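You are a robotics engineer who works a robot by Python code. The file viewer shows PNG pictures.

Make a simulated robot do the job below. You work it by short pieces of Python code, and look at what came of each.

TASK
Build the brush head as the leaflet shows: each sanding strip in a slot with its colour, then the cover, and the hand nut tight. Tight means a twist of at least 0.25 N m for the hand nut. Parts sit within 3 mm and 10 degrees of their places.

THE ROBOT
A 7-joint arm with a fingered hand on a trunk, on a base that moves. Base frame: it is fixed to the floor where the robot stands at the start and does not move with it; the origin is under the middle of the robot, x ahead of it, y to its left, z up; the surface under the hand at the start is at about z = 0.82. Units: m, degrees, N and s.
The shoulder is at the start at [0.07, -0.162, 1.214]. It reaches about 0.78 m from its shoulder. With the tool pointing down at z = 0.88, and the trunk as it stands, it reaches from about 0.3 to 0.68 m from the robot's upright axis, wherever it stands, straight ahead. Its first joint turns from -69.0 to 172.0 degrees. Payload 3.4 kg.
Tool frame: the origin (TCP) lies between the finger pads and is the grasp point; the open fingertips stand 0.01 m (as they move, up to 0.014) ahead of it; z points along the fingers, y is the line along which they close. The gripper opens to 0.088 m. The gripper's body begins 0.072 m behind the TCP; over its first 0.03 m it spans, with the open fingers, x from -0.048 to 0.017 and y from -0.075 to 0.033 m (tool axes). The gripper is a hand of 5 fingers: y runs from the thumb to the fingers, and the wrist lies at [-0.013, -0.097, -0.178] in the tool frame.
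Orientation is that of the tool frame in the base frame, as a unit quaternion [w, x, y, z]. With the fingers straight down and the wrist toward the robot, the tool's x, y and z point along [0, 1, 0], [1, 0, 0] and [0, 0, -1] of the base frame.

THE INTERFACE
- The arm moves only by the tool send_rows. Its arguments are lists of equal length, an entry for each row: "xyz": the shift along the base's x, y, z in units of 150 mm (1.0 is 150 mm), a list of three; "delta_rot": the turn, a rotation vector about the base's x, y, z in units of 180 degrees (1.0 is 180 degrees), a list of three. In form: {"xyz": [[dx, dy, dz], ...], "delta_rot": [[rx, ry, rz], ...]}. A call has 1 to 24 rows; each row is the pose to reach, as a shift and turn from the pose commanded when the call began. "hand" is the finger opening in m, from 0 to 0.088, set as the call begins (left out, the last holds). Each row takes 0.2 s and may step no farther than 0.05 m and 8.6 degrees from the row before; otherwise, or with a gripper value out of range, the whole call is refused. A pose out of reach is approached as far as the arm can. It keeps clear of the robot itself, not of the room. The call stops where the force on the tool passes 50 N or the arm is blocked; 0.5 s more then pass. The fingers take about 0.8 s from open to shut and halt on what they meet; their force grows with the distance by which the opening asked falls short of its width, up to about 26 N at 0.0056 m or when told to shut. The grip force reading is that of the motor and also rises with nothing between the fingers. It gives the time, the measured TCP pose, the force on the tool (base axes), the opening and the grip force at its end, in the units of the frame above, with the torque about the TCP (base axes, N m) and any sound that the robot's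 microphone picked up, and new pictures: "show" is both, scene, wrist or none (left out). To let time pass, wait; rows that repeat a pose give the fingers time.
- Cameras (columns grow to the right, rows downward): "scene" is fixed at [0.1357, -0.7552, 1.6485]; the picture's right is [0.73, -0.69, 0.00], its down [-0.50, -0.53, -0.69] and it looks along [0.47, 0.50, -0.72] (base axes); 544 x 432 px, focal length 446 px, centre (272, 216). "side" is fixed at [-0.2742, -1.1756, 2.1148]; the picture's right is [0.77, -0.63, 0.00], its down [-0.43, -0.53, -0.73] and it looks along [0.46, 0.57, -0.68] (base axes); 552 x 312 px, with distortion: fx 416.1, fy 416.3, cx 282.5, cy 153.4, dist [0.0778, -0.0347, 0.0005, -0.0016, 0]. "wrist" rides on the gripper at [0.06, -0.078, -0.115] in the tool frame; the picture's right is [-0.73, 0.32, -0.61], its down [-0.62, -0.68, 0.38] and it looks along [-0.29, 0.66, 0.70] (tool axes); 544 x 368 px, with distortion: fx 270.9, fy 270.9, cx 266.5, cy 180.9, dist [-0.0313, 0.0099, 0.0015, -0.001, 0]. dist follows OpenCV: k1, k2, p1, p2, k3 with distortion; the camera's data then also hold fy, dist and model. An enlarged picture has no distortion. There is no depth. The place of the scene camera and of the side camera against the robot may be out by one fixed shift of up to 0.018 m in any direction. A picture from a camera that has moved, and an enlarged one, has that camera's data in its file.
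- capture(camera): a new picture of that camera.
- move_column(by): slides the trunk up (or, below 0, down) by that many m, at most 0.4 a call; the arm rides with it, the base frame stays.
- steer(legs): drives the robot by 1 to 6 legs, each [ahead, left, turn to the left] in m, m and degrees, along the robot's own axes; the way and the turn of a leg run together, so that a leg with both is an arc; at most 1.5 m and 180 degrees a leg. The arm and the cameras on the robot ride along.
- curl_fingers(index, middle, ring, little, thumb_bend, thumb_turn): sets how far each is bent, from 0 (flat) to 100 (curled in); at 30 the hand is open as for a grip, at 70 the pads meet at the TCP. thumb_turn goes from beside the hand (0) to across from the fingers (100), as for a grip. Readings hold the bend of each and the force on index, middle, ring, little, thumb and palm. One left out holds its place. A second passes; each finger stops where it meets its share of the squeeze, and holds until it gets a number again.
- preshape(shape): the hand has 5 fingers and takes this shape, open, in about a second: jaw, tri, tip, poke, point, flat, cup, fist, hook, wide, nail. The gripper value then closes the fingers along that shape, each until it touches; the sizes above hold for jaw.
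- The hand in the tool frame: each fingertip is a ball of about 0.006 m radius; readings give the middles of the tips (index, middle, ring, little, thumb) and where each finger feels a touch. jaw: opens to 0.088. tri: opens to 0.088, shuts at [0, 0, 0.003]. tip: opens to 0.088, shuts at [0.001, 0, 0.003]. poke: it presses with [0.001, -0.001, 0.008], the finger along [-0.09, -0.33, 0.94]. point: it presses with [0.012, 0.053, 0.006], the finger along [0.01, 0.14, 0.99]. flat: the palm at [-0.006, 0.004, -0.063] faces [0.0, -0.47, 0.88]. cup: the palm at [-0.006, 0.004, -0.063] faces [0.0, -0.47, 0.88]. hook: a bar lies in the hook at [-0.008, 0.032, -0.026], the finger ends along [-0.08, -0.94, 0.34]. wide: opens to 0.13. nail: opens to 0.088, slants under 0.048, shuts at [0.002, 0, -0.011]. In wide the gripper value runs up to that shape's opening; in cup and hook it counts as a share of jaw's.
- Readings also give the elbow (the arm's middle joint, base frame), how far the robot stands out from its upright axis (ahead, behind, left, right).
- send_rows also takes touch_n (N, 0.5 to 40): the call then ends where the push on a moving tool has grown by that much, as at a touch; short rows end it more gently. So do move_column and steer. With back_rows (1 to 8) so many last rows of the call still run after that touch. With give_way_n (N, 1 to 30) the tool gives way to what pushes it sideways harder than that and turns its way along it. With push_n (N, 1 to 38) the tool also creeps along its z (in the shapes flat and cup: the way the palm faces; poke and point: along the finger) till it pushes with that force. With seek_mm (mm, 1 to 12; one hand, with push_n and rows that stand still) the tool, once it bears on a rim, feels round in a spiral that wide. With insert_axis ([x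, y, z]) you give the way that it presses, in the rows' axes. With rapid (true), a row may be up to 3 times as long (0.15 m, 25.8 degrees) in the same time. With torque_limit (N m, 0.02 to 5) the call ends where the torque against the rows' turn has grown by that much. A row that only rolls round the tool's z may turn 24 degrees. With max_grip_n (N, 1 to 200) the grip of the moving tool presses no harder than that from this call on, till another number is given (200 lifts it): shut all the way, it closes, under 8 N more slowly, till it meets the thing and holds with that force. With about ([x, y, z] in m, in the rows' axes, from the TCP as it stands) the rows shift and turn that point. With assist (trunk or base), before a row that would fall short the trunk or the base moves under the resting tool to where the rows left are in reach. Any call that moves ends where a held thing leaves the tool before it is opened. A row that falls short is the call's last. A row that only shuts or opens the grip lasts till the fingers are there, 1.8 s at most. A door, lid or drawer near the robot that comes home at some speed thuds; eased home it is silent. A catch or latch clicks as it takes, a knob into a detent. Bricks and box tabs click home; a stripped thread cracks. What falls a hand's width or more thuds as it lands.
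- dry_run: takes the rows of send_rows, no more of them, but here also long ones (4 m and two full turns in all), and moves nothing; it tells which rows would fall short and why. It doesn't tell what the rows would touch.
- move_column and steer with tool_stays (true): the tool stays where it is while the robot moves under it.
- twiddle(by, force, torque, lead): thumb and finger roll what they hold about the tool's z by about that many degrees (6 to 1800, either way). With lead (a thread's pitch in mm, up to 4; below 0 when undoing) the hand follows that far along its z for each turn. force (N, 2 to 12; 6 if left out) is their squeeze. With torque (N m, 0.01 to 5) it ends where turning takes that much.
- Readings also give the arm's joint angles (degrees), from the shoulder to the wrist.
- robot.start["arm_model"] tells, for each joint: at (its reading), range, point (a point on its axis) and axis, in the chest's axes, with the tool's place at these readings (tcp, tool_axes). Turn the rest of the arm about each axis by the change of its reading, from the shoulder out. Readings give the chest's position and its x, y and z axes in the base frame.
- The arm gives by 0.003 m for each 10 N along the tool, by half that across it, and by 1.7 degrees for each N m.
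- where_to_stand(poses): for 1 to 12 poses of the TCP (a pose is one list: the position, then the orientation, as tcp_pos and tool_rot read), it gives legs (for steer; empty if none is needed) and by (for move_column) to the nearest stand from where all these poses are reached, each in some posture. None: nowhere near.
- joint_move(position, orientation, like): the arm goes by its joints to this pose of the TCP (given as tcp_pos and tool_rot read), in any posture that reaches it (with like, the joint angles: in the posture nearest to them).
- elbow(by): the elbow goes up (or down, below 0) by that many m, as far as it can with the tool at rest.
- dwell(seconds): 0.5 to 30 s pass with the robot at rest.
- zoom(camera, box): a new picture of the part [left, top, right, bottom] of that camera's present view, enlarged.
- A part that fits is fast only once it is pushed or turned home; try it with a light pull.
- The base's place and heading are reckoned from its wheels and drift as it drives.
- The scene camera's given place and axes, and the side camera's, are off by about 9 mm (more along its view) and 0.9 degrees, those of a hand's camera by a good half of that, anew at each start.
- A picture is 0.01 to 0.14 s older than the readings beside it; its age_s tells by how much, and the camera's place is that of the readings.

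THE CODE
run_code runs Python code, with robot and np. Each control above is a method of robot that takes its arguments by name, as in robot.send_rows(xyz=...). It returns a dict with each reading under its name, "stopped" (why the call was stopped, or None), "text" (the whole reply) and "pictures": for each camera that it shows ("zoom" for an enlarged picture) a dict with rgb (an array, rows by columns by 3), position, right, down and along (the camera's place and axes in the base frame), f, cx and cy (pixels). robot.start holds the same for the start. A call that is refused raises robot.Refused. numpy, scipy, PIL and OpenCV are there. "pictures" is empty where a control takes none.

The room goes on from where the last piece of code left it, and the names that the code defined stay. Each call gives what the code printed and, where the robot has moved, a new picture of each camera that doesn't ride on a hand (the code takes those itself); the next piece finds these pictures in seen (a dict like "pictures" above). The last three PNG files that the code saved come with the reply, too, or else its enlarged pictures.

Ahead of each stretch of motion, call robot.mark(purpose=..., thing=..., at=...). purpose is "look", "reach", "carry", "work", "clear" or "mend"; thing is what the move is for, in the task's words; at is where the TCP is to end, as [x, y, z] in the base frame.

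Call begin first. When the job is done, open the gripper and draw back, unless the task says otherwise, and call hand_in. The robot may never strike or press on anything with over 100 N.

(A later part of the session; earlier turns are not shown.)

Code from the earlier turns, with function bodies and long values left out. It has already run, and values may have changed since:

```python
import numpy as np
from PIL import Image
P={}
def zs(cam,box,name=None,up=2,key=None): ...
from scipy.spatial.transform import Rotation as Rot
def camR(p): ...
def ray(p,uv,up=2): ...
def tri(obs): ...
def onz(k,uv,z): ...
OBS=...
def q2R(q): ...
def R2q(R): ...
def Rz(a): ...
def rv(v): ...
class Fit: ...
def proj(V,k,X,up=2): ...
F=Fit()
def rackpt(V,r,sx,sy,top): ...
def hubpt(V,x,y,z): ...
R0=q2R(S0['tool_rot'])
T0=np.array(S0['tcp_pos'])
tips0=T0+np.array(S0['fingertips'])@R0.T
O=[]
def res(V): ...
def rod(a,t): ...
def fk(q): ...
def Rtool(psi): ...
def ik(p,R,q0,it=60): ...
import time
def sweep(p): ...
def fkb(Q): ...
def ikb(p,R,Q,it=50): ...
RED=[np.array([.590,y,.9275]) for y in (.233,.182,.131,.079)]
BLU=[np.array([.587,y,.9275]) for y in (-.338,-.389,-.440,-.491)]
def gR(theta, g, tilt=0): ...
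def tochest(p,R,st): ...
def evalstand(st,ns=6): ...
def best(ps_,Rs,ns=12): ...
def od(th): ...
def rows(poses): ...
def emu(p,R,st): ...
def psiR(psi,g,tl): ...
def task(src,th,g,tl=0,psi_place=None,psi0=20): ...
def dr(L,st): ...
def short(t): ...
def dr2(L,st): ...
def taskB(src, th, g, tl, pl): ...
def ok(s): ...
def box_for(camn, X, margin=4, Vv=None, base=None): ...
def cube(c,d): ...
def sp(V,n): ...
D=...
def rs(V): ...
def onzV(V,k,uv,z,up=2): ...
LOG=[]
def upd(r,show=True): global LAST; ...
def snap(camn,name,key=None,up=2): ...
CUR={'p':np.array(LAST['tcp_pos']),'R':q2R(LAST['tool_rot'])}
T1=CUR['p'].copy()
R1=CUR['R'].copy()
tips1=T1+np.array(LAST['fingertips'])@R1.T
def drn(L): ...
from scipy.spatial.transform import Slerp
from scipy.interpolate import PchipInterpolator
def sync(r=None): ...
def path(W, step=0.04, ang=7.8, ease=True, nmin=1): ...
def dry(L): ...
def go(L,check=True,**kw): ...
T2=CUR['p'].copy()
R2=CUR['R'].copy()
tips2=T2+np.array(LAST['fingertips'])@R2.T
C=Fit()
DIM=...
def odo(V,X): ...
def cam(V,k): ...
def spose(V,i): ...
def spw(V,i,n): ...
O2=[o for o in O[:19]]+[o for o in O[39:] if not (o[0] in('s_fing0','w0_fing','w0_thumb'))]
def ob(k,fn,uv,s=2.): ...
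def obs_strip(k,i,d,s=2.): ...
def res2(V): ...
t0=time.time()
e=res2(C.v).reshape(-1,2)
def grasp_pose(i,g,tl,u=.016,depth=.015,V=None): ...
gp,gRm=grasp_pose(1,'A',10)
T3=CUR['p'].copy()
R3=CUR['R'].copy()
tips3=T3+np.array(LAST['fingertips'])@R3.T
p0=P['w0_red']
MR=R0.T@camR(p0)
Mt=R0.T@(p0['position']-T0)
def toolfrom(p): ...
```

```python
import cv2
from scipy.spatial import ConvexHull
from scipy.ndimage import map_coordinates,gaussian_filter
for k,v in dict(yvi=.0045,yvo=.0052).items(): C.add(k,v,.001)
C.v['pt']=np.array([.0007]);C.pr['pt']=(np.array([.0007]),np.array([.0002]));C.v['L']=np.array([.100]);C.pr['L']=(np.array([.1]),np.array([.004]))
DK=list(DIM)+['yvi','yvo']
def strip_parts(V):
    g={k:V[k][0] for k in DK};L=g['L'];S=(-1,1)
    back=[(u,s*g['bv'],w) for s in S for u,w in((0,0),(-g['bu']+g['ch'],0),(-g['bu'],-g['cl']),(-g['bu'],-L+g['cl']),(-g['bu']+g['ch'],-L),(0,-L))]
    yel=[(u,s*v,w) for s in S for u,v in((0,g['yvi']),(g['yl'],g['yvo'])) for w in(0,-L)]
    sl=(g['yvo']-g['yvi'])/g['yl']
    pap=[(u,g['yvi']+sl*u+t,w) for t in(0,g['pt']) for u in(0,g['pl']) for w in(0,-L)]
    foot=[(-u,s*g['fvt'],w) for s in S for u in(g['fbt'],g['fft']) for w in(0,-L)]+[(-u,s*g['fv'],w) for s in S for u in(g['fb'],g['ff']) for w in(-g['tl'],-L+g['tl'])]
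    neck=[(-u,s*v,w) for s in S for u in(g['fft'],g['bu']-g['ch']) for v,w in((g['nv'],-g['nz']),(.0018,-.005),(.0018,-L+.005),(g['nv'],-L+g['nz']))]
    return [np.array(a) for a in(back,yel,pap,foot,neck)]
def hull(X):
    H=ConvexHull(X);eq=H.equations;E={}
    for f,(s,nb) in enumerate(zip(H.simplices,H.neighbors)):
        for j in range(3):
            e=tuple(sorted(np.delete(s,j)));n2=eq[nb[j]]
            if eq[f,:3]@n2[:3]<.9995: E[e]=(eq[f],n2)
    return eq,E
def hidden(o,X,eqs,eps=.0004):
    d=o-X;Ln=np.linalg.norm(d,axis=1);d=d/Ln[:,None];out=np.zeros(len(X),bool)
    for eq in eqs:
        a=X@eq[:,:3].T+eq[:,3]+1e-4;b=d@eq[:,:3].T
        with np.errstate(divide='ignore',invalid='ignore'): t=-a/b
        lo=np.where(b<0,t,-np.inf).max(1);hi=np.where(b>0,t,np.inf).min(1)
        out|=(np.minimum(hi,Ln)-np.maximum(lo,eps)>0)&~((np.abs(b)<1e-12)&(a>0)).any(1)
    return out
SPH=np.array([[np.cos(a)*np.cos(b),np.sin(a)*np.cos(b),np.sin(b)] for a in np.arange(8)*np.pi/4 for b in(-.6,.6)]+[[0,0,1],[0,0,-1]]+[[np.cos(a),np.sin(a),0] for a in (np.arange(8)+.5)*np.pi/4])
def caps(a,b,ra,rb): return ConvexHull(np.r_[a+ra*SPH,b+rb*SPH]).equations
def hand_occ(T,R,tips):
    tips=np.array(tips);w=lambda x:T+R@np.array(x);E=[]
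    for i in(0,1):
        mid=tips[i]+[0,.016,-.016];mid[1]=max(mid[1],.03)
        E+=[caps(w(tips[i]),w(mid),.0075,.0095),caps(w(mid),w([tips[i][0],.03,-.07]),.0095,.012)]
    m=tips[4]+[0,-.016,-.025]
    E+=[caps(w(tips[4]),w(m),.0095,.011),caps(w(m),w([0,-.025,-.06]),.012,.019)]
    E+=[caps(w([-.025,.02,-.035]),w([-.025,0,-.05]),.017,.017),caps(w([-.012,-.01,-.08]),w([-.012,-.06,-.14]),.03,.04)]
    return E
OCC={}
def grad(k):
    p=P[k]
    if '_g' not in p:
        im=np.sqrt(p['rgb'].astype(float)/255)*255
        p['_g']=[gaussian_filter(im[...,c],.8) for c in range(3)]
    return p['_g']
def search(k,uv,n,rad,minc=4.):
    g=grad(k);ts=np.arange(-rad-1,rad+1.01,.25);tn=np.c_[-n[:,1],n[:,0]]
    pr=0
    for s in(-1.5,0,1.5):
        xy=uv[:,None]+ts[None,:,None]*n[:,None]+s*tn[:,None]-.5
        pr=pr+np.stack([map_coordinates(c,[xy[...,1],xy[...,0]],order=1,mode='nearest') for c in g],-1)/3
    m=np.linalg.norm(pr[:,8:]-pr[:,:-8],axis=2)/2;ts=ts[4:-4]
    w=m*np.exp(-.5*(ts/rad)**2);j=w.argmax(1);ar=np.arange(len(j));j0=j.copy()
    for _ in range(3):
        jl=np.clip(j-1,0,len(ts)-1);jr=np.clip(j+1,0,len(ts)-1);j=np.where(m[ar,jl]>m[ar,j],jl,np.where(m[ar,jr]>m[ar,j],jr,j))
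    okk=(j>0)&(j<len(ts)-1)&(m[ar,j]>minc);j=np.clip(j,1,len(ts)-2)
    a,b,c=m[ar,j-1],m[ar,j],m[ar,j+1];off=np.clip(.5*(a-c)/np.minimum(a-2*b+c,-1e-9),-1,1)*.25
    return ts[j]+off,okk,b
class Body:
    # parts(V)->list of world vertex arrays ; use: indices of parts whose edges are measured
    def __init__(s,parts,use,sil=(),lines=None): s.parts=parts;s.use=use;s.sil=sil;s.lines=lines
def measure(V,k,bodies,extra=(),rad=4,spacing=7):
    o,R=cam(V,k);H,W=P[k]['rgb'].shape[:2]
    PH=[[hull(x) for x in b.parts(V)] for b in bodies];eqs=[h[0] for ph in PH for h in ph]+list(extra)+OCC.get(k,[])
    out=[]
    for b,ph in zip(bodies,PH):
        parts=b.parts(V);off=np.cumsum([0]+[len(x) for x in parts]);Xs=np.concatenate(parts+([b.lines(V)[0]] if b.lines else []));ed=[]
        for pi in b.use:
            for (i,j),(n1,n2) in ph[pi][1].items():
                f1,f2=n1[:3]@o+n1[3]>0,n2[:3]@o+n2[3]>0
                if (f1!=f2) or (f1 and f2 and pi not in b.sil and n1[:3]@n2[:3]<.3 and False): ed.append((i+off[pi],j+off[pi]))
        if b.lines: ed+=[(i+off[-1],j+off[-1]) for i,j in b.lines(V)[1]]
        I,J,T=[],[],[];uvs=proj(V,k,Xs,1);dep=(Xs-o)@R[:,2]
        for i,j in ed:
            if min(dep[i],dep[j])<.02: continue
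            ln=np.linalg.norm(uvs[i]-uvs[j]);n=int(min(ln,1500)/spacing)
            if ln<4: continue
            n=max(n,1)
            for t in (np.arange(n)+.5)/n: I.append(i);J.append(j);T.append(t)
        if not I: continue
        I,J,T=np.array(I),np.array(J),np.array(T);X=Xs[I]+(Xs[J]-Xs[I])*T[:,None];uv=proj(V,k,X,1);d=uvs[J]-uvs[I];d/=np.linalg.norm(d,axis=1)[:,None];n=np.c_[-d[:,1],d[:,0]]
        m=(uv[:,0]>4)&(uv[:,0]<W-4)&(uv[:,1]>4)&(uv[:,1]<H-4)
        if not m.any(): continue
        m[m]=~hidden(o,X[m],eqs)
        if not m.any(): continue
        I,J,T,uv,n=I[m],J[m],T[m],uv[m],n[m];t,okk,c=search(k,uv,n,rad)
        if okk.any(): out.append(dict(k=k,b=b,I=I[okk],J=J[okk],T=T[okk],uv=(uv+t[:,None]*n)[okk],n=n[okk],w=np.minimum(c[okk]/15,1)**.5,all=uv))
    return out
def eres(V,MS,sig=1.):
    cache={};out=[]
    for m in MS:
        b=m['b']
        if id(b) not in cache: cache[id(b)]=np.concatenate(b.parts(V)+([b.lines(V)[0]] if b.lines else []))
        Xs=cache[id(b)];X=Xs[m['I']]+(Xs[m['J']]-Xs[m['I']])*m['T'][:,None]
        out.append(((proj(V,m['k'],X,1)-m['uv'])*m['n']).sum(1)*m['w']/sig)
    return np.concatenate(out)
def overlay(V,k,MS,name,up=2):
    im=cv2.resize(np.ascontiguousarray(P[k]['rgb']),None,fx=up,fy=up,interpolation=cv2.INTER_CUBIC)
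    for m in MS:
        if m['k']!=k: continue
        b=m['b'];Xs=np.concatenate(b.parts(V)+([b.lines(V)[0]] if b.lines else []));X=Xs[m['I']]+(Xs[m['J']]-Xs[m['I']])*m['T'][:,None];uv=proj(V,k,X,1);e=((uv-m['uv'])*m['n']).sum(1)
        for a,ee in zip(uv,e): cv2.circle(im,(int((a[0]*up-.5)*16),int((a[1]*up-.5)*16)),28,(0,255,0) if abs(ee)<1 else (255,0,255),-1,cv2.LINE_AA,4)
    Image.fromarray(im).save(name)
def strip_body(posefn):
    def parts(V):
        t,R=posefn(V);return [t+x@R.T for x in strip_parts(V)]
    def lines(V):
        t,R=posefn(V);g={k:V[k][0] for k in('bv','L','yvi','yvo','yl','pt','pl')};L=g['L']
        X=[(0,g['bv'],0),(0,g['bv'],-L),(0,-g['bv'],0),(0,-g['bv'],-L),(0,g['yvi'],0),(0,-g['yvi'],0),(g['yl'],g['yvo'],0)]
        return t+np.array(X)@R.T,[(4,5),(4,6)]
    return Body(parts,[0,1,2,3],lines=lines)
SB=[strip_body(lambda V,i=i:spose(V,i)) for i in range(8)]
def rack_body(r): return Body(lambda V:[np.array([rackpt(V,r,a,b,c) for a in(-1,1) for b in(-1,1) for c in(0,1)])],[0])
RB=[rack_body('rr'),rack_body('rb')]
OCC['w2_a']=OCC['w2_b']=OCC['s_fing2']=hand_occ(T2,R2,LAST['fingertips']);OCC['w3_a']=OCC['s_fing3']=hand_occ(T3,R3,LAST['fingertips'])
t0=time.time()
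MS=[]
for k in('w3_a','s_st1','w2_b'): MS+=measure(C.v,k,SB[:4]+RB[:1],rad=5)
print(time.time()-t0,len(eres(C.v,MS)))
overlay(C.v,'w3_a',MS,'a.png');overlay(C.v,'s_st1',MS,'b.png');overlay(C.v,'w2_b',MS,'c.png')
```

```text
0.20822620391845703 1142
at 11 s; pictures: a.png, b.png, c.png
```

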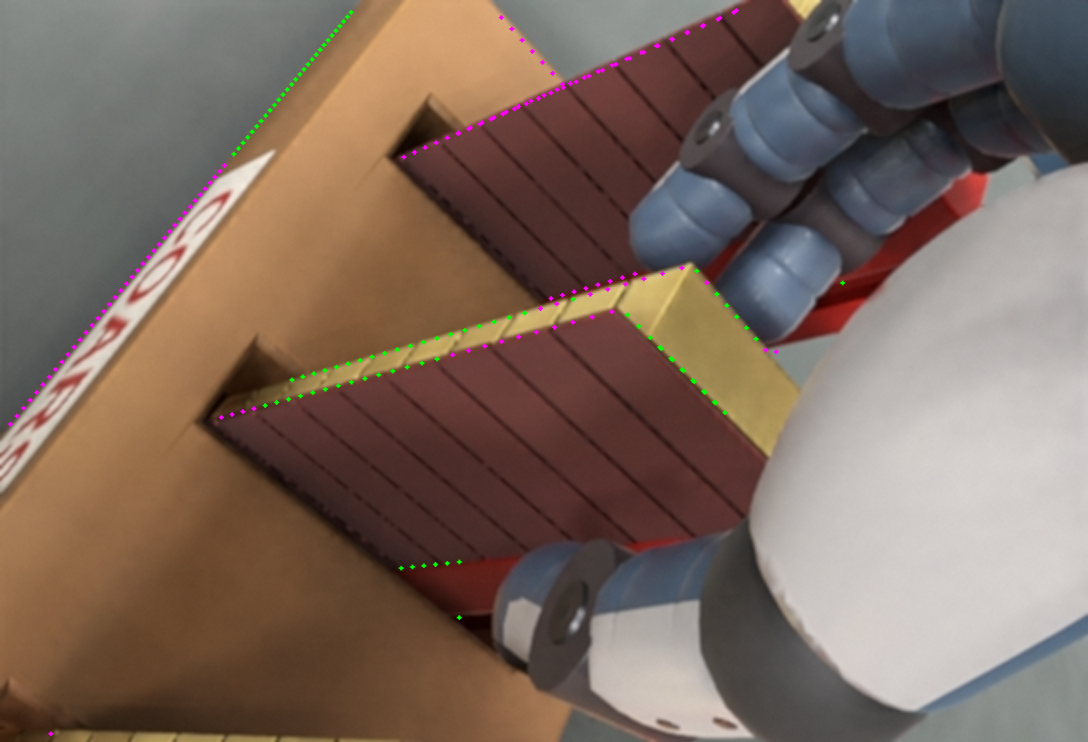

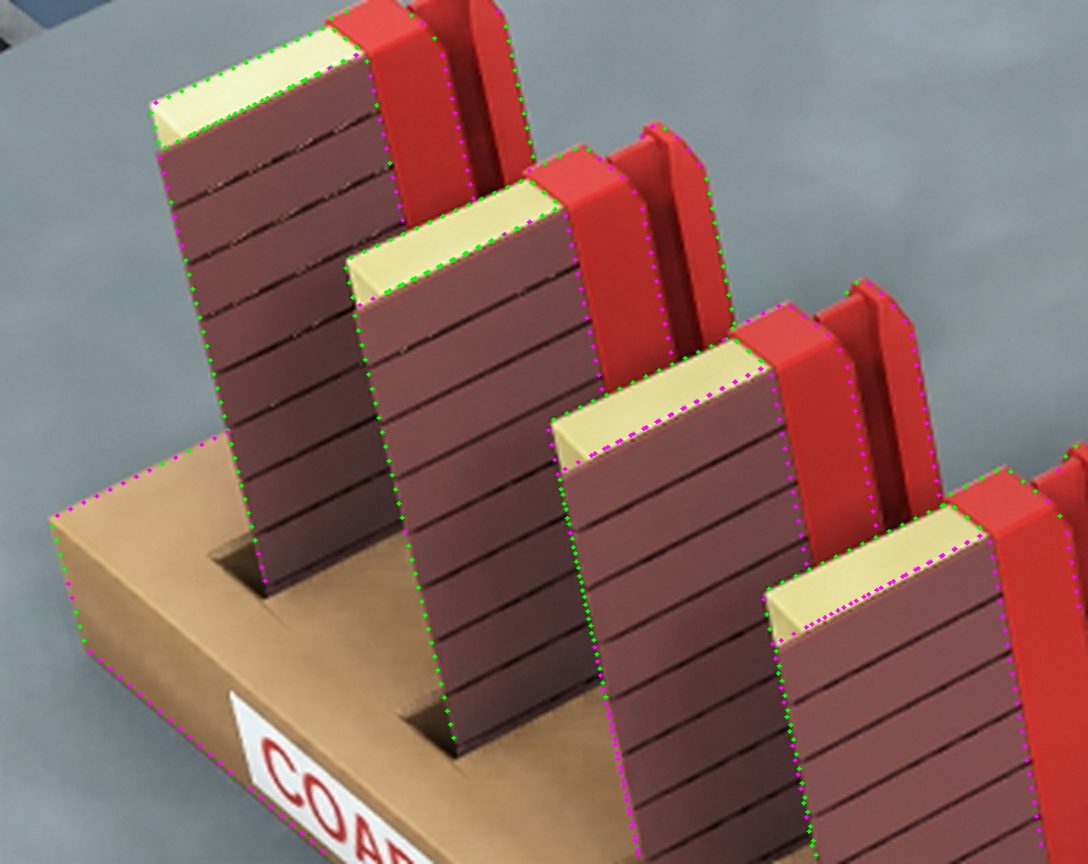

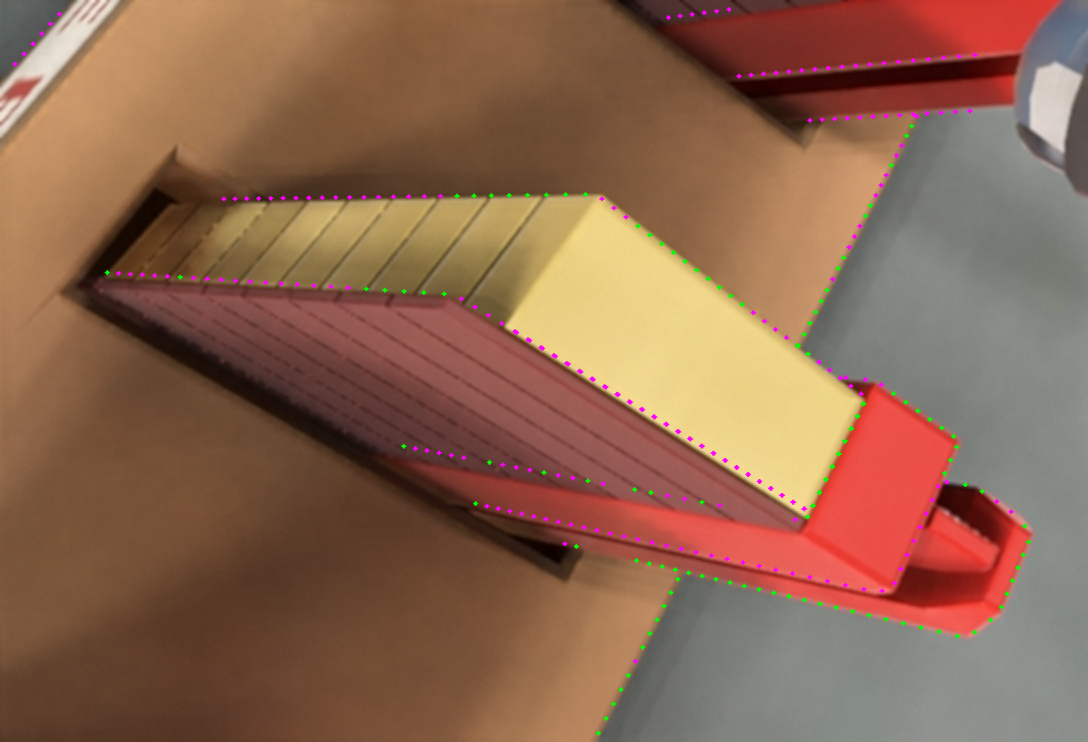

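```python
for k,v in dict(ymi=.0043,ymo=.0052).items(): C.add(k,v,.001)
C.v['yvi']=np.array([.0049]);C.v['yvo']=np.array([.0056]);C.v['pt']=np.array([.001]);C.pr['pt']=(np.array([.001]),np.array([.0003]))
DK=list(DIM)+['yvi','yvo','ymi','ymo']
def strip_parts(V):
    g={k:V[k][0] for k in DK};L=g['L'];S=(-1,1)
    back=[(u,s*g['bv'],w) for s in S for u,w in((0,0),(-g['bu']+g['ch'],0),(-g['bu'],-g['cl']),(-g['bu'],-L+g['cl']),(-g['bu']+g['ch'],-L),(0,-L))]
    yel=[(u,v,w) for u,v in((0,g['yvi']),(g['yl'],g['yvo']),(0,-g['ymi']),(g['yl'],-g['ymo'])) for w in(0,-L)]
    sl=(g['yvo']-g['yvi'])/g['yl']
    pap=[(u,g['yvi']+sl*u+t,w) for t in(0,g['pt']) for u in(0,g['pl']) for w in(0,-L)]
    foot=[(-u,s*g['fvt'],w) for s in S for u in(g['fbt'],g['fft']) for w in(0,-L)]+[(-u,s*g['fv'],w) for s in S for u in(g['fb'],g['ff']) for w in(-g['tl'],-L+g['tl'])]
    neck=[(-u,s*v,w) for s in S for u in(g['fft'],g['bu']-g['ch']) for v,w in((g['nv'],-g['nz']),(.0018,-.005),(.0018,-L+.005),(g['nv'],-L+g['nz']))]
    return [np.array(a) for a in(back,yel,pap,foot,neck)]
def strip_body(posefn):
    def parts(V):
        t,R=posefn(V);return [t+x@R.T for x in strip_parts(V)]
    def lines(V):
        t,R=posefn(V);g={k:V[k][0] for k in DK};L=g['L'];e=g['yvi']+g['pt']
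        X=[(0,e,0),(0,e,-L),(0,-g['ymi'],0),(0,-g['ymi'],-L),(0,g['yvi'],0),(g['yl'],g['yvo'],0)]
        return t+np.array(X)@R.T,[(0,1),(2,4),(4,5)]
    return Body(parts,[0,1,2,3],lines=lines)
SB=[strip_body(lambda V,i=i:spose(V,i)) for i in range(8)]
C.add('slot',[.0288,.0357,.0054,.0025,.0397,.0041],.001);C.add('hrot',0,.02);C.add('stud',[.006,.032],.002);C.add('covd',[.0435,.018,.006,.005],.003)
def hubT(V): q=V['hub'];return np.array([q[0],q[1],V['zt'][0]+V['hubd'][0]]),Rz(q[2]+V['hrot'][0])
def ring(r,z,n,a0=0): a=a0+np.arange(n)*2*np.pi/n;return np.c_[r*np.cos(a),r*np.sin(a),np.full(n,z)]
RZ8=[Rz(i*np.pi/4) for i in range(8)]
def hub_parts(V):
    t,R=hubT(V);r=V['slot'][4];return [t+np.r_[ring(r,0,48),ring(r,-.1,48)]@R.T,t+np.r_[ring(V['stud'][0]*1.1,0,12),ring(V['stud'][0]*1.1,V['stud'][1],12)]@R.T]
HL=[]
for i in range(8):
    o_=i*28;HL+=[(o_+a,o_+a+1) for a in range(7)]+[(o_+8+a,o_+8+(a+1)%12) for a in range(12)]+[(o_+20+a,o_+21+a) for a in range(7)]
def hub_lines(V):
    t,R=hubT(V);a,b,w,nw,r,dr_=V['slot'];rr=np.sqrt(r*r-nw*nw);a0=np.arcsin(nw/r)+.02;an=np.linspace(a0,np.pi/4-a0,8)
    X=np.r_[[(rr,nw,0),(b,nw,0),(b,w,0),(a,w,0),(a,-w,0),(b,-w,0),(b,-nw,0),(rr,-nw,0)],ring(dr_,0,12)+[V['hubd'][1],0,0],np.c_[r*np.cos(an),r*np.sin(an),0*an]]
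    return t+np.concatenate([X@Q.T for Q in RZ8])@R.T,HL
HB=Body(hub_parts,[],lines=hub_lines)
def cover_body(posefn):
    def parts(V):
        t,R=posefn(V);r,rb,rh,th=V['covd'];h=V['cov'][2]
        return [t+x@R.T for x in(np.r_[ring(r,0,48),ring(r,th,48)],np.r_[ring(rb,th,32),ring(rb,h,32)])]
    def lines(V):
        t,R=posefn(V);r,rb,rh,th=V['covd'];h=V['cov'][2]
        return t+np.r_[ring(r,th,48),ring(rb,h,32),ring(rh,h,24)]@R.T,[(i,(i+1)%48) for i in range(48)]+[(48+i,48+(i+1)%32) for i in range(32)]+[(80+i,80+(i+1)%24) for i in range(24)]
    return Body(parts,[0],lines=lines)
CB=cover_body(lambda V:(np.r_[V['cov'][:2],V['zt']],np.eye(3)))
for g in('w0','w1','w2','w3'): C.add('e'+g,np.zeros(6),[.0006]*3+[.0015]*3)
for k in('w1_red',): OCC[k]=[]
VIEW={**{k:SB[:4]+RB[:1] for k in('s_red','s_st0','s_st2','w0_red','w0_st1','w0_st3','w1_red','w2_a','w2_b','w3_a')},**{k:SB[4:]+RB[1:] for k in('s_blue','s_st5','s_st7','w0_blue')},'s_hubtop':[HB],'s_cover':[CB],'w0_cover':[CB],'w1_cover':[CB]}
Okeep=[o for o in O2 if o[0] in('s_hub','w0_base','w1_base','s_nut','s_fing0','s_fing1','w0_fing')]+O2[-5:]
def resK(V): return np.concatenate([(proj(V,k,fn(V))-uv)/s/1.5 for k,fn,uv,s in Okeep])
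t0=time.time()
for rad in(6,3):
    MS=[m for k,b in VIEW.items() for m in measure(C.v,k,b,rad=rad,spacing=12)]
    r=C.solve(lambda V:np.r_[eres(V,MS,1.5),resK(V)],loss='cauchy',nfev=7);e=eres(C.v,MS);print(len(e),np.median(np.abs(e)),time.time()-t0)
for k in C.v: print(k,C.v[k],'+-',C.sd[k])
overlay(C.v,'w2_a',MS,'a.png');overlay(C.v,'s_hubtop',MS,'b.png');overlay(C.v,'w2_b',MS,'c.png')
```

```text
4292 0.47965596254546006 3.7633025646209717
4273 0.2597925354634805 8.88307809829712
s_t [-0.0001 -0.0009  0.0045] +- [0.0033 0.0021 0.0012]
s_r [-0.0243 -0.012  -0.0112] +- [0.0006 0.0023 0.0024]
w_t [ 0.0053  0.0018 -0.0038] +- [0.0005 0.0006 0.0007]
w_r [ 0.0101  0.0045 -0.0184] +- [0.0024 0.0015 0.0024]
zt [0.8211] +- [0.0007]
rr [0.601  0.1592 0.0106] +- [0.0004 0.0006 0.0033]
rb [ 0.6067 -0.4192  0.0107] +- [0.002  0.001  0.0034]
rk [0.0891 0.2196 0.0253] +- [0.0002 0.0004 0.0003]
hub [ 0.6631 -0.1292  0.0096] +- [0.0011 0.0007 0.0053]
plate [0.148  0.0126 0.06  ] +- [0.0009 0.0006 0.0003]
hubd [0.1554 0.0224] +- [0.0005 0.0001]
cov [0.9172 0.1602 0.0158] +- [0.0008 0.0011 0.0001]
nut [ 0.5237 -0.6327  0.0137  0.023   0.0282] +- [0.0027 0.0013 0.0004 0.0001 0.0049]
odo [ 0.0009 -0.0006  0.0035] +- [0.0008 0.0009 0.0018]
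bv [0.006] +- [0.]
bu [0.0125] +- [0.0001]
ch [0.0018] +- [0.0001]
cl [0.0053] +- [0.0009]
yv [0.0047] +- [0.002]
yl [0.0303] +- [0.0001]
fb [0.0234] +- [0.0001]
fbt [0.0219] +- [0.0001]
ff [0.0173] +- [0.0003]
fft [0.0192] +- [0.0007]
fv [0.0048] +- [0.0001]
fvt [0.0034] +- [0.0002]
tl [0.0054] +- [0.0005]
nv [0.0008] +- [0.002]
nz [0.0004] +- [0.002]
pl [0.0356] +- [0.0001]
pt [0.001] +- [0.0001]
L [0.1003] +- [0.004]
hs [0.1046] +- [0.0003]
p0 [0.606  0.2371] +- [0.0004 0.0006]
r0 [ 0.0003 -0.0037  0.0004] +- [0.0021 0.0023 0.0043]
p1 [0.6065 0.1853] +- [0.0004 0.0006]
r1 [-0.0005 -0.0026 -0.0005] +- [0.0016 0.0021 0.004 ]
p2 [0.6069 0.1336] +- [0.0004 0.0005]
r2 [-0.0005 -0.0012 -0.0009] +- [0.0012 0.002  0.0039]
p3 [0.6075 0.0817] +- [0.0005 0.0005]
r3 [ 0.0009 -0.0034  0.0013] +- [0.0017 0.0018 0.0042]
p4 [ 0.6117 -0.3411] +- [0.0018 0.0009]
r4 [-0.0028 -0.0015 -0.0019] +- [0.0023 0.0026 0.0046]
p5 [ 0.6122 -0.393 ] +- [0.0019 0.0009]
r5 [-0.0036  0.0008 -0.0003] +- [0.0026 0.0034 0.0044]
p6 [ 0.6127 -0.4449] +- [0.0021 0.001 ]
r6 [-0.0026  0.0001 -0.0011] +- [0.0023 0.0034 0.0042]
p7 [ 0.6132 -0.4967] +- [0.0022 0.0011]
r7 [-0.0058  0.0055 -0.0007] +- [0.0023 0.004  0.0043]
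ew0 [ 0.0001 -0.0002  0.0001  0.0006 -0.0002  0.0002] +- [0.0005 0.0005 0.0005 0.0011 0.001  0.0014]
ew1 [ 0.0005 -0.      0.0019  0.0015 -0.001   0.0012] +- [0.0005 0.0005 0.0006 0.0014 0.0012 0.0012]
ew2 [-0.0002 -0.0003 -0.0003 -0.0006 -0.0015 -0.0004] +- [0.0004 0.0004 0.0004 0.0011 0.0013 0.0011]
yvi [0.005] +- [0.0001]
yvo [0.0053] +- [0.0001]
ymi [0.0044] +- [0.0001]
ymo [0.0054] +- [0.0001]
slot [0.029  0.0358 0.0053 0.0024 0.0399 0.0042] +- [0.0001 0.0001 0.0001 0.0001 0.0001 0.    ]
hrot [0.0006] +- [0.0044]
stud [0.006 0.032] +- [0.002 0.002]
covd [0.046  0.019  0.0063 0.0048] +- [0.0001 0.0001 0.0001 0.0002]
ew3 [ 0.0002 -0.0003 -0.0003 -0.0003 -0.0007 -0.0007] +- [0.0004 0.0004 0.0005 0.0013 0.0013 0.0013]
at 11 s; pictures: a.png, b.png, c.png
```

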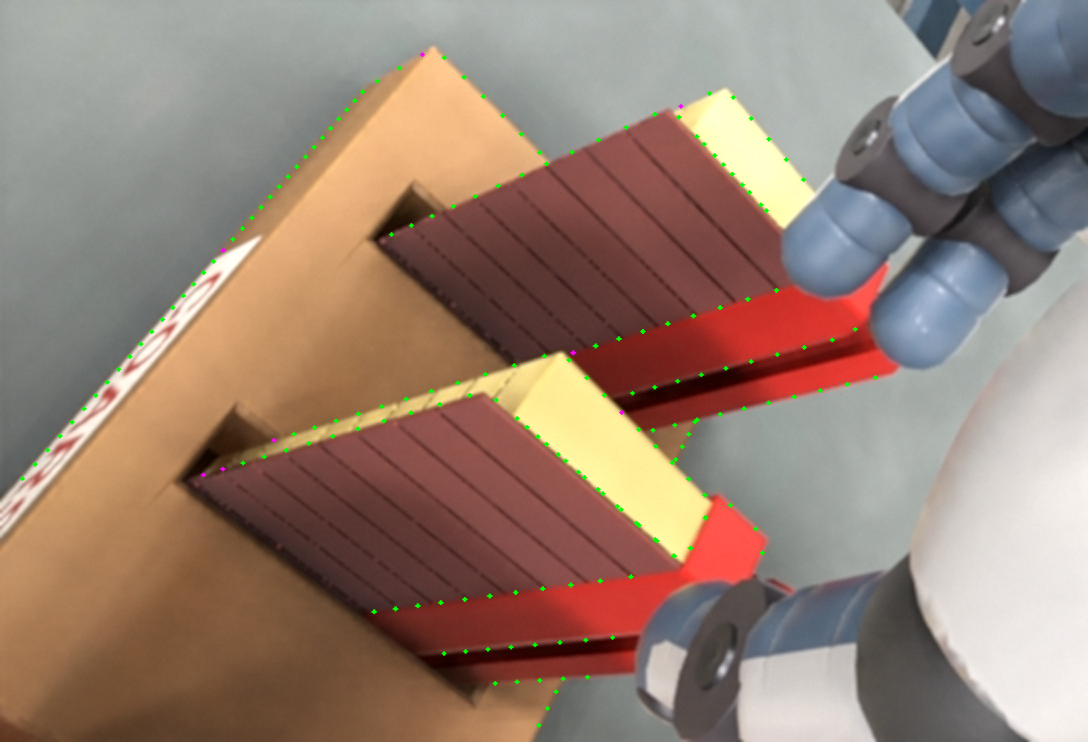

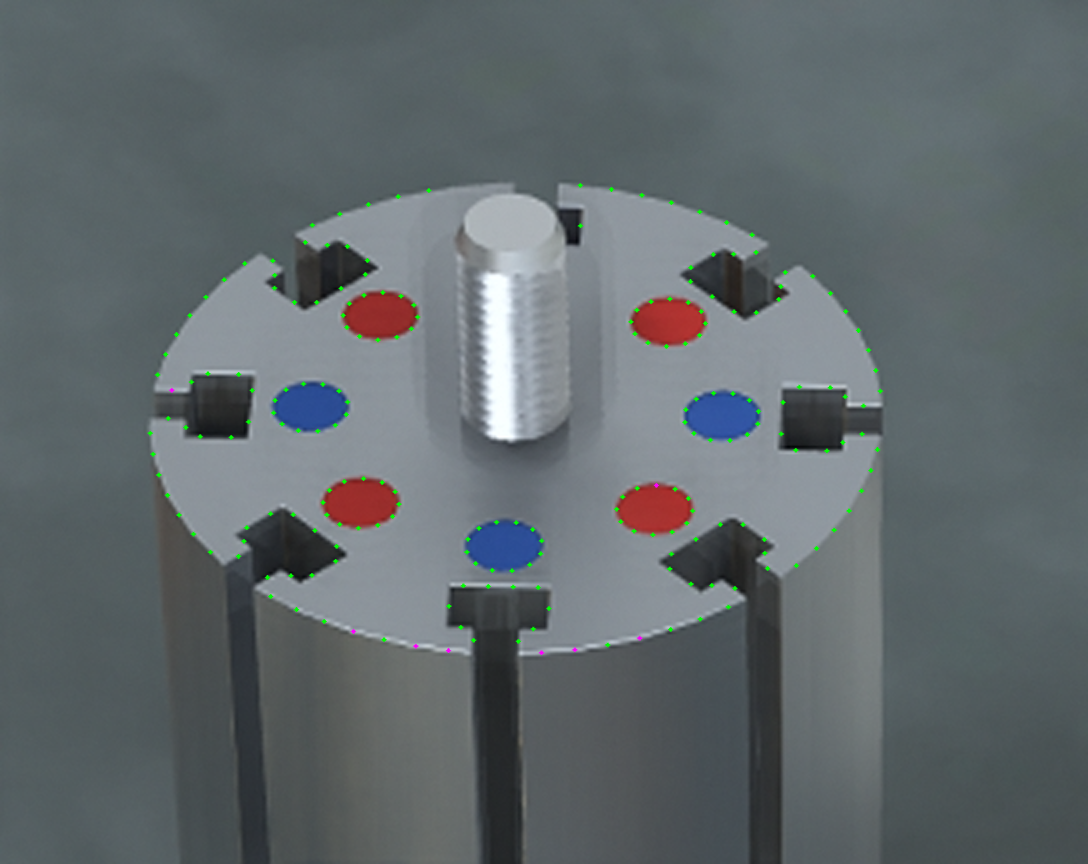

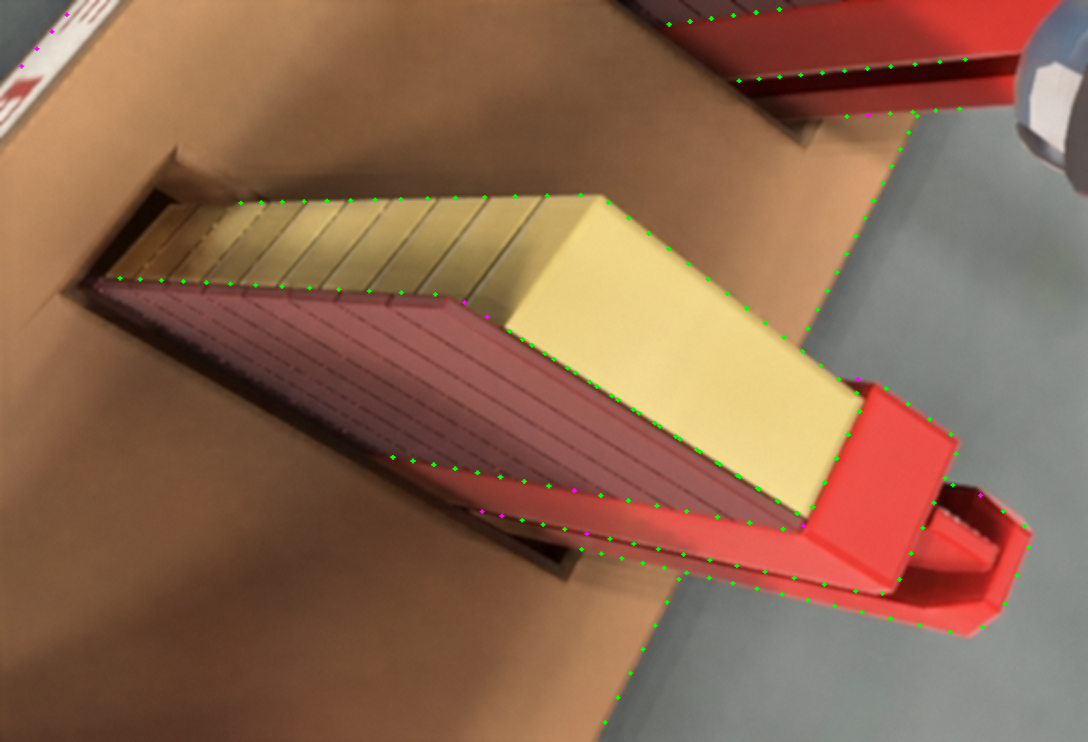

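```python
CMD={'p':np.array([.5893,.1872,.9106]),'R':gRm.copy()}
def rel(L,**kw):
    # rows as shifts (m) and turns (rotvec, rad) from the commanded pose
    r=robot.send_rows(xyz=[[float(a) for a in np.array(d)/.15] for d,w in L],delta_rot=[[float(a) for a in np.array(w)/np.pi] for d,w in L],**kw)
    upd(r);sync();return r
Z3=np.zeros(3)
r=rel([([0,-.0013,0],Z3)],hand=0.0,max_grip_n=16)
print(r['text'])
zs('wrist',[130,150,330,300],'a.png',key='w4_a')
zs('scene',box_for('scene',cube(gp+[0,0,-.02],[.03,.035,.05])),'b.png',key='s_g4')
```

```text
t 12.0 stop None tcp [0.5888, 0.185, 0.9103] q [0.087, 0.004, 0.996, 0.0] F [-0.7, 0.4, 0.5] T [0.0, 0.02, 0.01] w 0.023 g 0.0 ff [0.0, 0.0, 0.0, 0.1, 0.1, 0.0] J [55.3, 7.6, -119.9, 79.2, 17.5, -24.2, 38.2]
time_s: 12.0
tcp_pos: [0.5888, 0.185, 0.9103]
tool_rot: [0.087, 0.004, 0.996, 0.0]
contact_force: [-0.7, 0.4, 0.5]
wrist_torque: [0.0, 0.02, 0.01]
gripper_width: 0.023
grip_force: 0.0
shape: tri
bend: [60.0, 60.0, 95.0, 96.0, 61.0, 100.0]
finger forces: [0.0, 0.0, 0.0, 0.1, 0.1, 0.0]
fingertips: [[0.0073, 0.0173, 0.0024], [-0.0074, 0.017, 0.0029], [-0.0211, -0.0061, -0.046], [-0.0312, -0.0069, -0.0519], [-0.0002, -0.0167, 0.0029]]
joint angles: [55.3, 7.6, -119.9, 79.2, 17.5, -24.2, 38.2]
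elbow: [0.5824, -0.1177, 1.251]
joints allow a turn about the tool's z of: [90.0, -20.0]
trunk travel left (down, up): [-0.925, 0.015]
robot x, y, heading: [0.2424, 0.0135, 7.8]
stands out: [0.407, 0.261, 0.261, 0.261]
chest position: [0.2464, 0.0156, 1.4392]
chest axes: [[0.9902, 0.14, -0.0007], [-0.14, 0.9902, 0.0008], [0.0008, -0.0007, 1.0]]
at 13 s; pictures: scene, side, a.png, b.png
```

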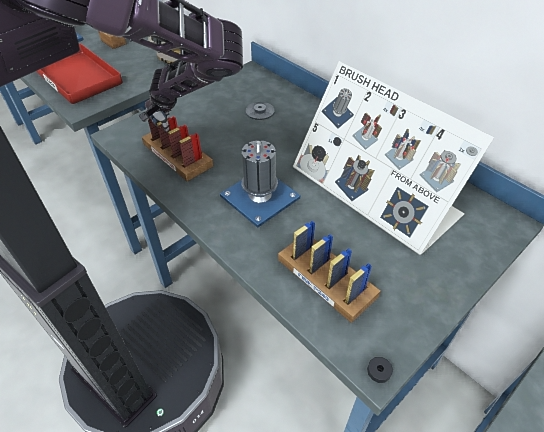

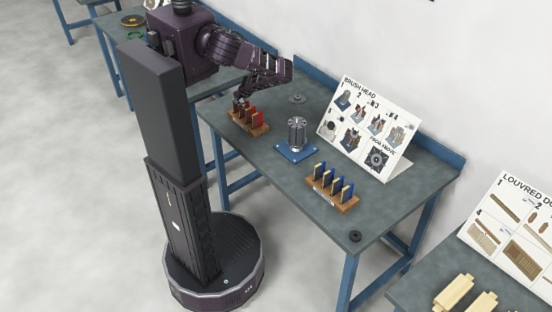

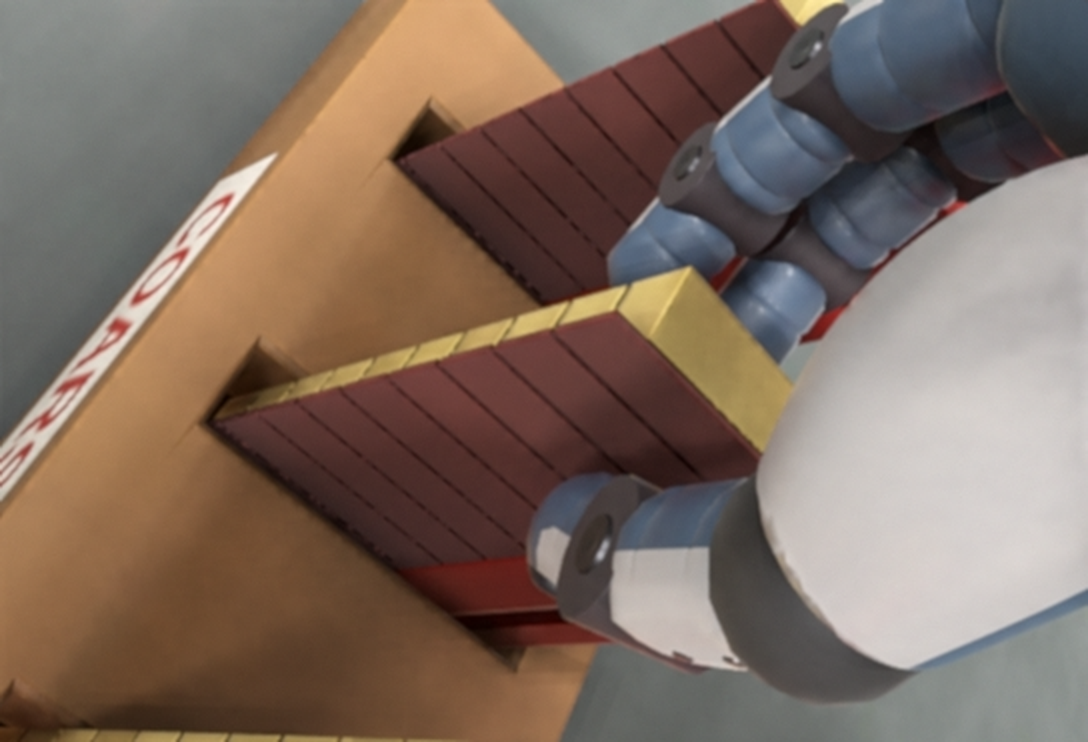

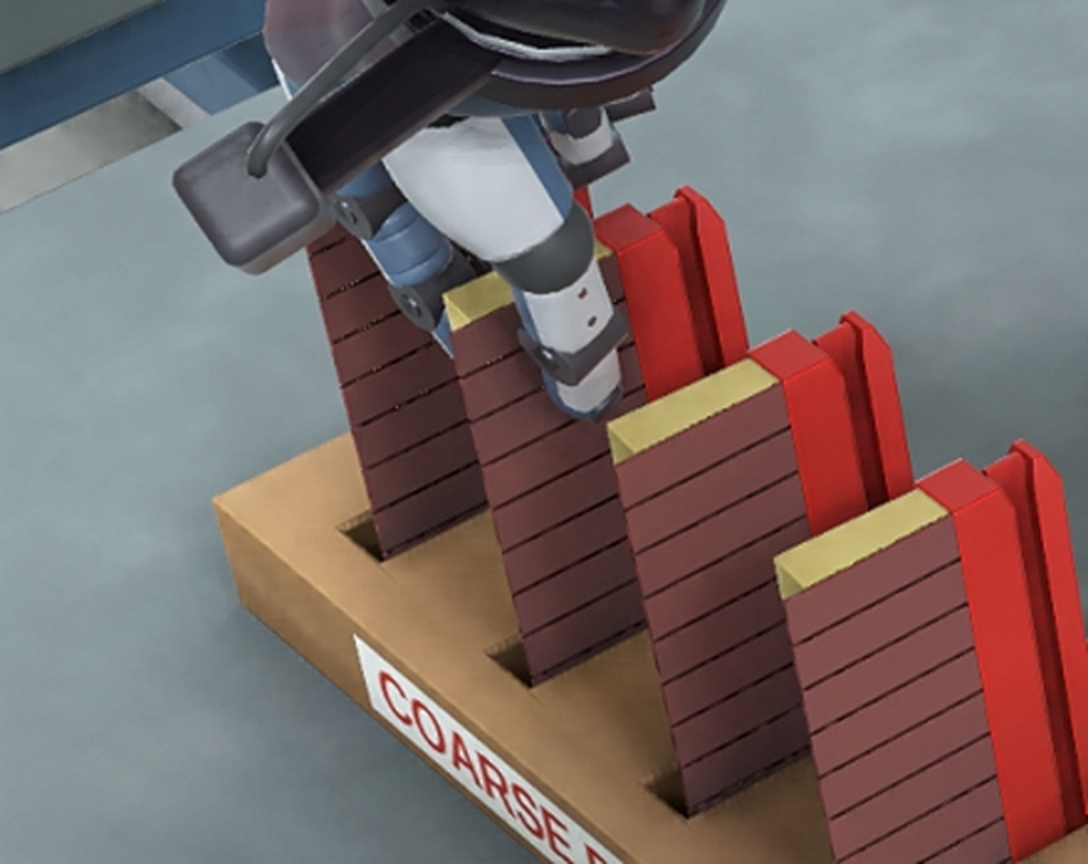

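```python
r=rel([(Z3,Z3)],hand=0.0)
print(r['text'])
zs('wrist',[130,150,330,300],'a.png',key='w4_a')
zs('scene',box_for('scene',cube(gp+[0,0,-.02],[.03,.035,.05])),'b.png',key='s_g4')
```

```text
t 13.3 stop None tcp [0.5888, 0.1849, 0.9101] q [0.087, 0.004, 0.996, 0.0] F [0.1, -0.4, -0.3] T [-0.03, -0.01, 0.01] w 0.0078 g 16.7 ff [8.0, 6.6, 0.0, 0.1, 14.4, 0.0] J [55.3, 7.6, -119.9, 79.2, 17.5, -24.1, 38.2]
time_s: 13.3
tcp_pos: [0.5888, 0.1849, 0.9101]
tool_rot: [0.087, 0.004, 0.996, 0.0]
contact_force: [0.1, -0.4, -0.3]
mean force: [0.0, -0.08, -0.08]
wrist_torque: [-0.03, -0.01, 0.01]
gripper_width: 0.0078
grip_force: 16.7
shape: tri
bend: [66.0, 67.0, 97.0, 99.0, 67.0, 100.0]
finger forces: [8.0, 6.6, 0.0, 0.1, 14.4, 0.0]
fingertips: [[0.0067, 0.0098, 0.0028], [-0.0081, 0.0106, 0.0034], [-0.0208, -0.0065, -0.0491], [-0.0307, -0.0068, -0.0546], [0.0003, -0.0095, 0.0019]]
touch: [[0.007, 0.0057, 0.0027], [-0.0078, 0.0057, 0.0027], -, -, [0.0003, -0.0043, 0.002]]
joint angles: [55.3, 7.6, -119.9, 79.2, 17.5, -24.1, 38.2]
elbow: [0.5824, -0.1177, 1.251]
joints allow a turn about the tool's z of: [90.0, -20.0]
trunk travel left (down, up): [-0.925, 0.015]
robot x, y, heading: [0.2424, 0.0135, 7.8]
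stands out: [0.407, 0.261, 0.261, 0.261]
chest position: [0.2464, 0.0157, 1.4392]
chest axes: [[0.9902, 0.14, -0.0007], [-0.14, 0.9902, 0.0007], [0.0008, -0.0006, 1.0]]
at 13 s; pictures: scene, side, a.png, b.png
```

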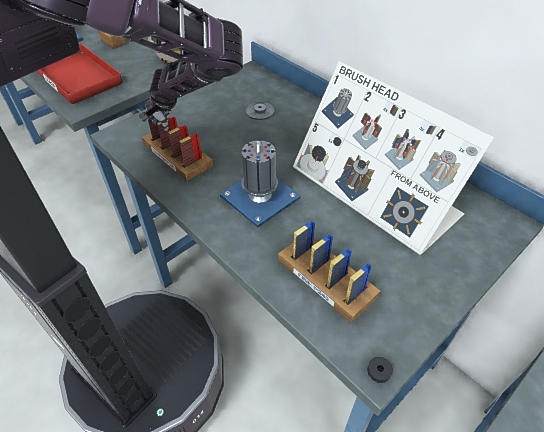

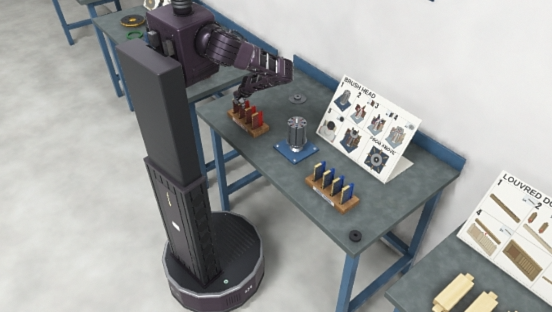

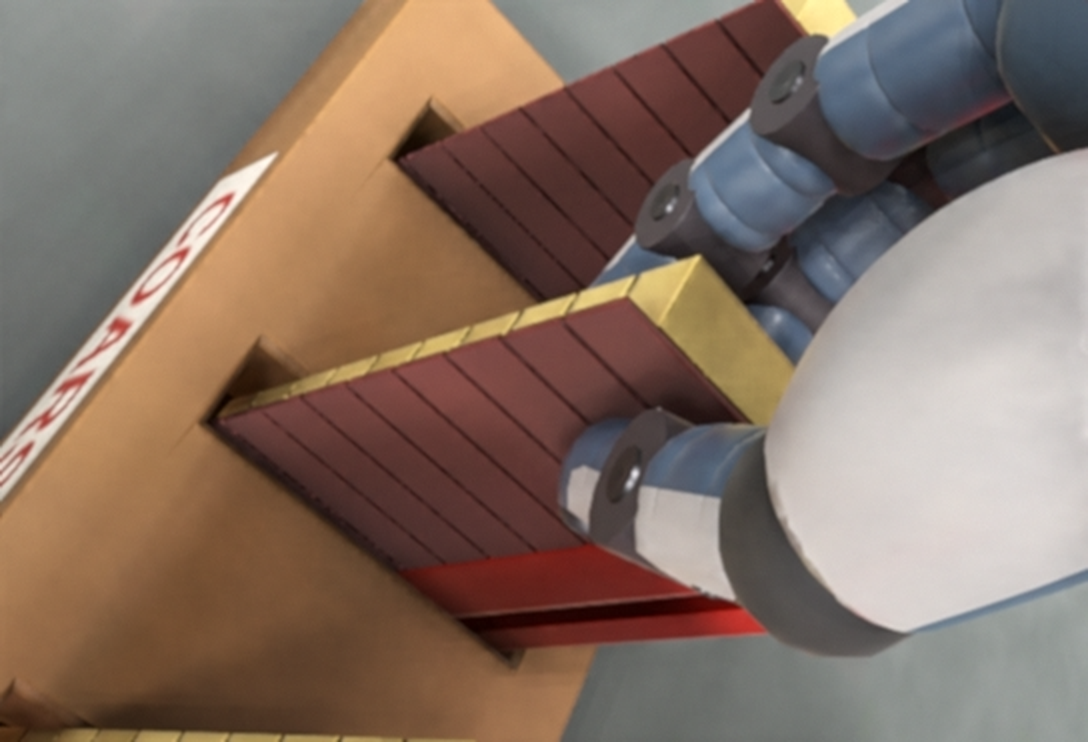

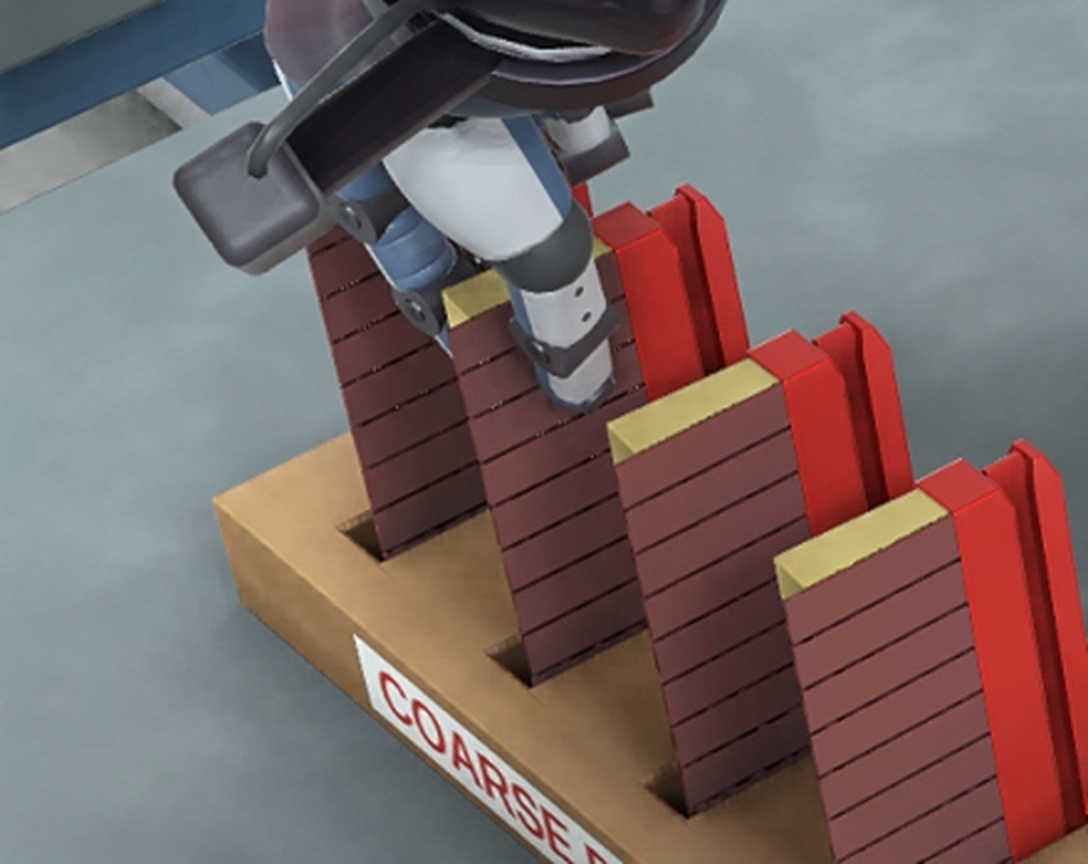

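```python
def get_cmd():
    d=robot.dry_run(xyz=[[0,0,0]],delta_rot=[[0,0,0]]);tp=np.array(d['fingertips at the last pose, as now bent (base frame)'])
    return (tp-np.array(LAST['fingertips'])@CMD['R'].T).mean(0)
def rows(poses):
    return dict(xyz=[[float(a) for a in (p-CMD['p'])/.15] for p,R in poses],delta_rot=[[float(a) for a in Rot.from_matrix(R@CMD['R'].T).as_rotvec()/np.pi] for p,R in poses])
def path(W,step=.04,ang=7.8,ease=True,nmin=1,start=None):
    W=[start or (CMD['p'],CMD['R'])]+list(W)
    ps=np.array([w[0] for w in W]);Rs=Rot.from_matrix(np.array([w[1] for w in W]))
    d=np.array([max(np.linalg.norm(ps[i+1]-ps[i])/step,np.degrees((Rs[i+1]*Rs[i].inv()).magnitude())/ang,1e-3) for i in range(len(W)-1)])
    s=np.r_[0,np.cumsum(d)]
    f=PchipInterpolator(s,ps) if len(W)>2 else (lambda t:ps[0]+np.outer(t/s[-1],ps[1]-ps[0]))
    sl=Slerp(s,Rs)
    tt=np.linspace(0,s[-1],600);pp=f(tt);rr=sl(tt)
    dd=np.maximum(np.linalg.norm(np.diff(pp,axis=0),axis=1)/step,np.degrees((rr[1:]*rr[:-1].inv()).magnitude())/ang)+1e-9
    c=np.r_[0,np.cumsum(dd)];tot=c[-1]
    if ease and tot>2.5:
        n=max(nmin,int(np.ceil(tot+1.0)));w=np.ones(n);w[0]=.55;w[-1]=.45
    else:
        n=max(nmin,int(np.ceil(tot)));w=np.ones(n)
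    t=np.clip(np.interp(np.cumsum(w)/w.sum()*tot,c,tt),0,s[-1])
    return list(zip(f(t),sl(t).as_matrix()))
def go(L,check=True,**kw):
    if check:
        d=dry(L)
        if d!='OK': raise RuntimeError('dry run: '+d)
    while L:
        n=len(L) if len(L)<=24 else (len(L)+1)//2
        r=upd(robot.send_rows(**rows(L[:n]),**kw));sync()
        if r['stopped'] or 'push_n' in kw or 'give_way_n' in kw:
            print(r['text'].split('time_s')[0][:500])
            if np.degrees(Rot.from_matrix(CMD['R']@CUR['R'].T).magnitude())>1.0: CMD['R']=CUR['R'].copy()
            CMD['p']=get_cmd();print('cmd',CMD['p']);break
        CMD['p'],CMD['R']=L[n-1][0].copy(),L[n-1][1].copy();L=L[n:]
    return r
CMD['p']=get_cmd();print(CMD['p'],CUR['p'])
def slot_pose(th,h,V=None):
    # strip pose with its lower end h above the hub's top
    V=V or C.v;t,R=hubT(V);Rr=R@Rz(np.radians(th));r=(V['slot'][0]+V['slot'][1])/2+(V['fb'][0]+V['ff'][0])/2
    return t+Rr@np.array([r,0,V['L'][0]+h]),Rr
def tool_for(sp_,ih): 
    R=sp_[1]@ih[1].T;return sp_[0]-R@ih[0],R
def inhand(sp_,T,R): return R.T@(sp_[0]-T),R.T@sp_[1]
IH=inhand(spose(C.v,1),CMD['p'],CMD['R'])
tp,tR=tool_for(slot_pose(180,.008),IH);print(tp)
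robot.mark(purpose='carry',thing='red sanding strip',at=(tp-[0,0,.108]).tolist())
a=CMD['p'].copy();Ra=CMD['R'].copy()
L=[(a+[0,0,z],Ra) for z in(.008,.02,.038)]
L+=path([(a+[0,0,.095],Ra),(np.array([a[0],a[1]-.05,1.065]),Ra),(tp+[0,.08,.012],tR),(tp,tR)],start=L[-1])
print(len(L),np.array([l[0] for l in L]))
r=go(L)
p=snap('wrist','a.png')
```

```text
[0.5894 0.1861 0.9105] [0.5888 0.1849 0.9101]
[ 0.5932 -0.1291  1.0697]
15 [[ 0.5894  0.1861  0.9185]
 [ 0.5894  0.1861  0.9305]
 [ 0.5894  0.1861  0.9485]
 [ 0.5894  0.1861  0.9688]
 [ 0.5894  0.1861  1.0058]
 [ 0.5894  0.1712  1.0388]
 [ 0.5894  0.1432  1.0624]
 [ 0.5897  0.1073  1.0706]
 [ 0.5906  0.0707  1.0754]
 [ 0.5917  0.034   1.0787]
 [ 0.5926 -0.0029  1.0807]
 [ 0.5931 -0.0398  1.0817]
 [ 0.5932 -0.0766  1.0798]
 [ 0.5932 -0.1129  1.0733]
 [ 0.5932 -0.1291  1.0697]]
t 16.4 stop stopped in row 13: the held thing left the tool; the commanded pose is now the measured one tcp [0.594, -0.0122, 1.0827] q [0.086, 0.0, 0.996, 0.0] F [-0.1, -0.1, 0.2] T [-0.04, -0.02, 0.02] w 0.0 g 10.1 ff [0.0, 0.0, 0.0, 0.1, 0.0, 0.0] J [86.8, 50.9, -131.2, 129.9, 28.2, -26.0, 26.0]

cmd [ 0.5933 -0.0148  1.0834]
at 17 s; pictures: scene, side, a.png
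```

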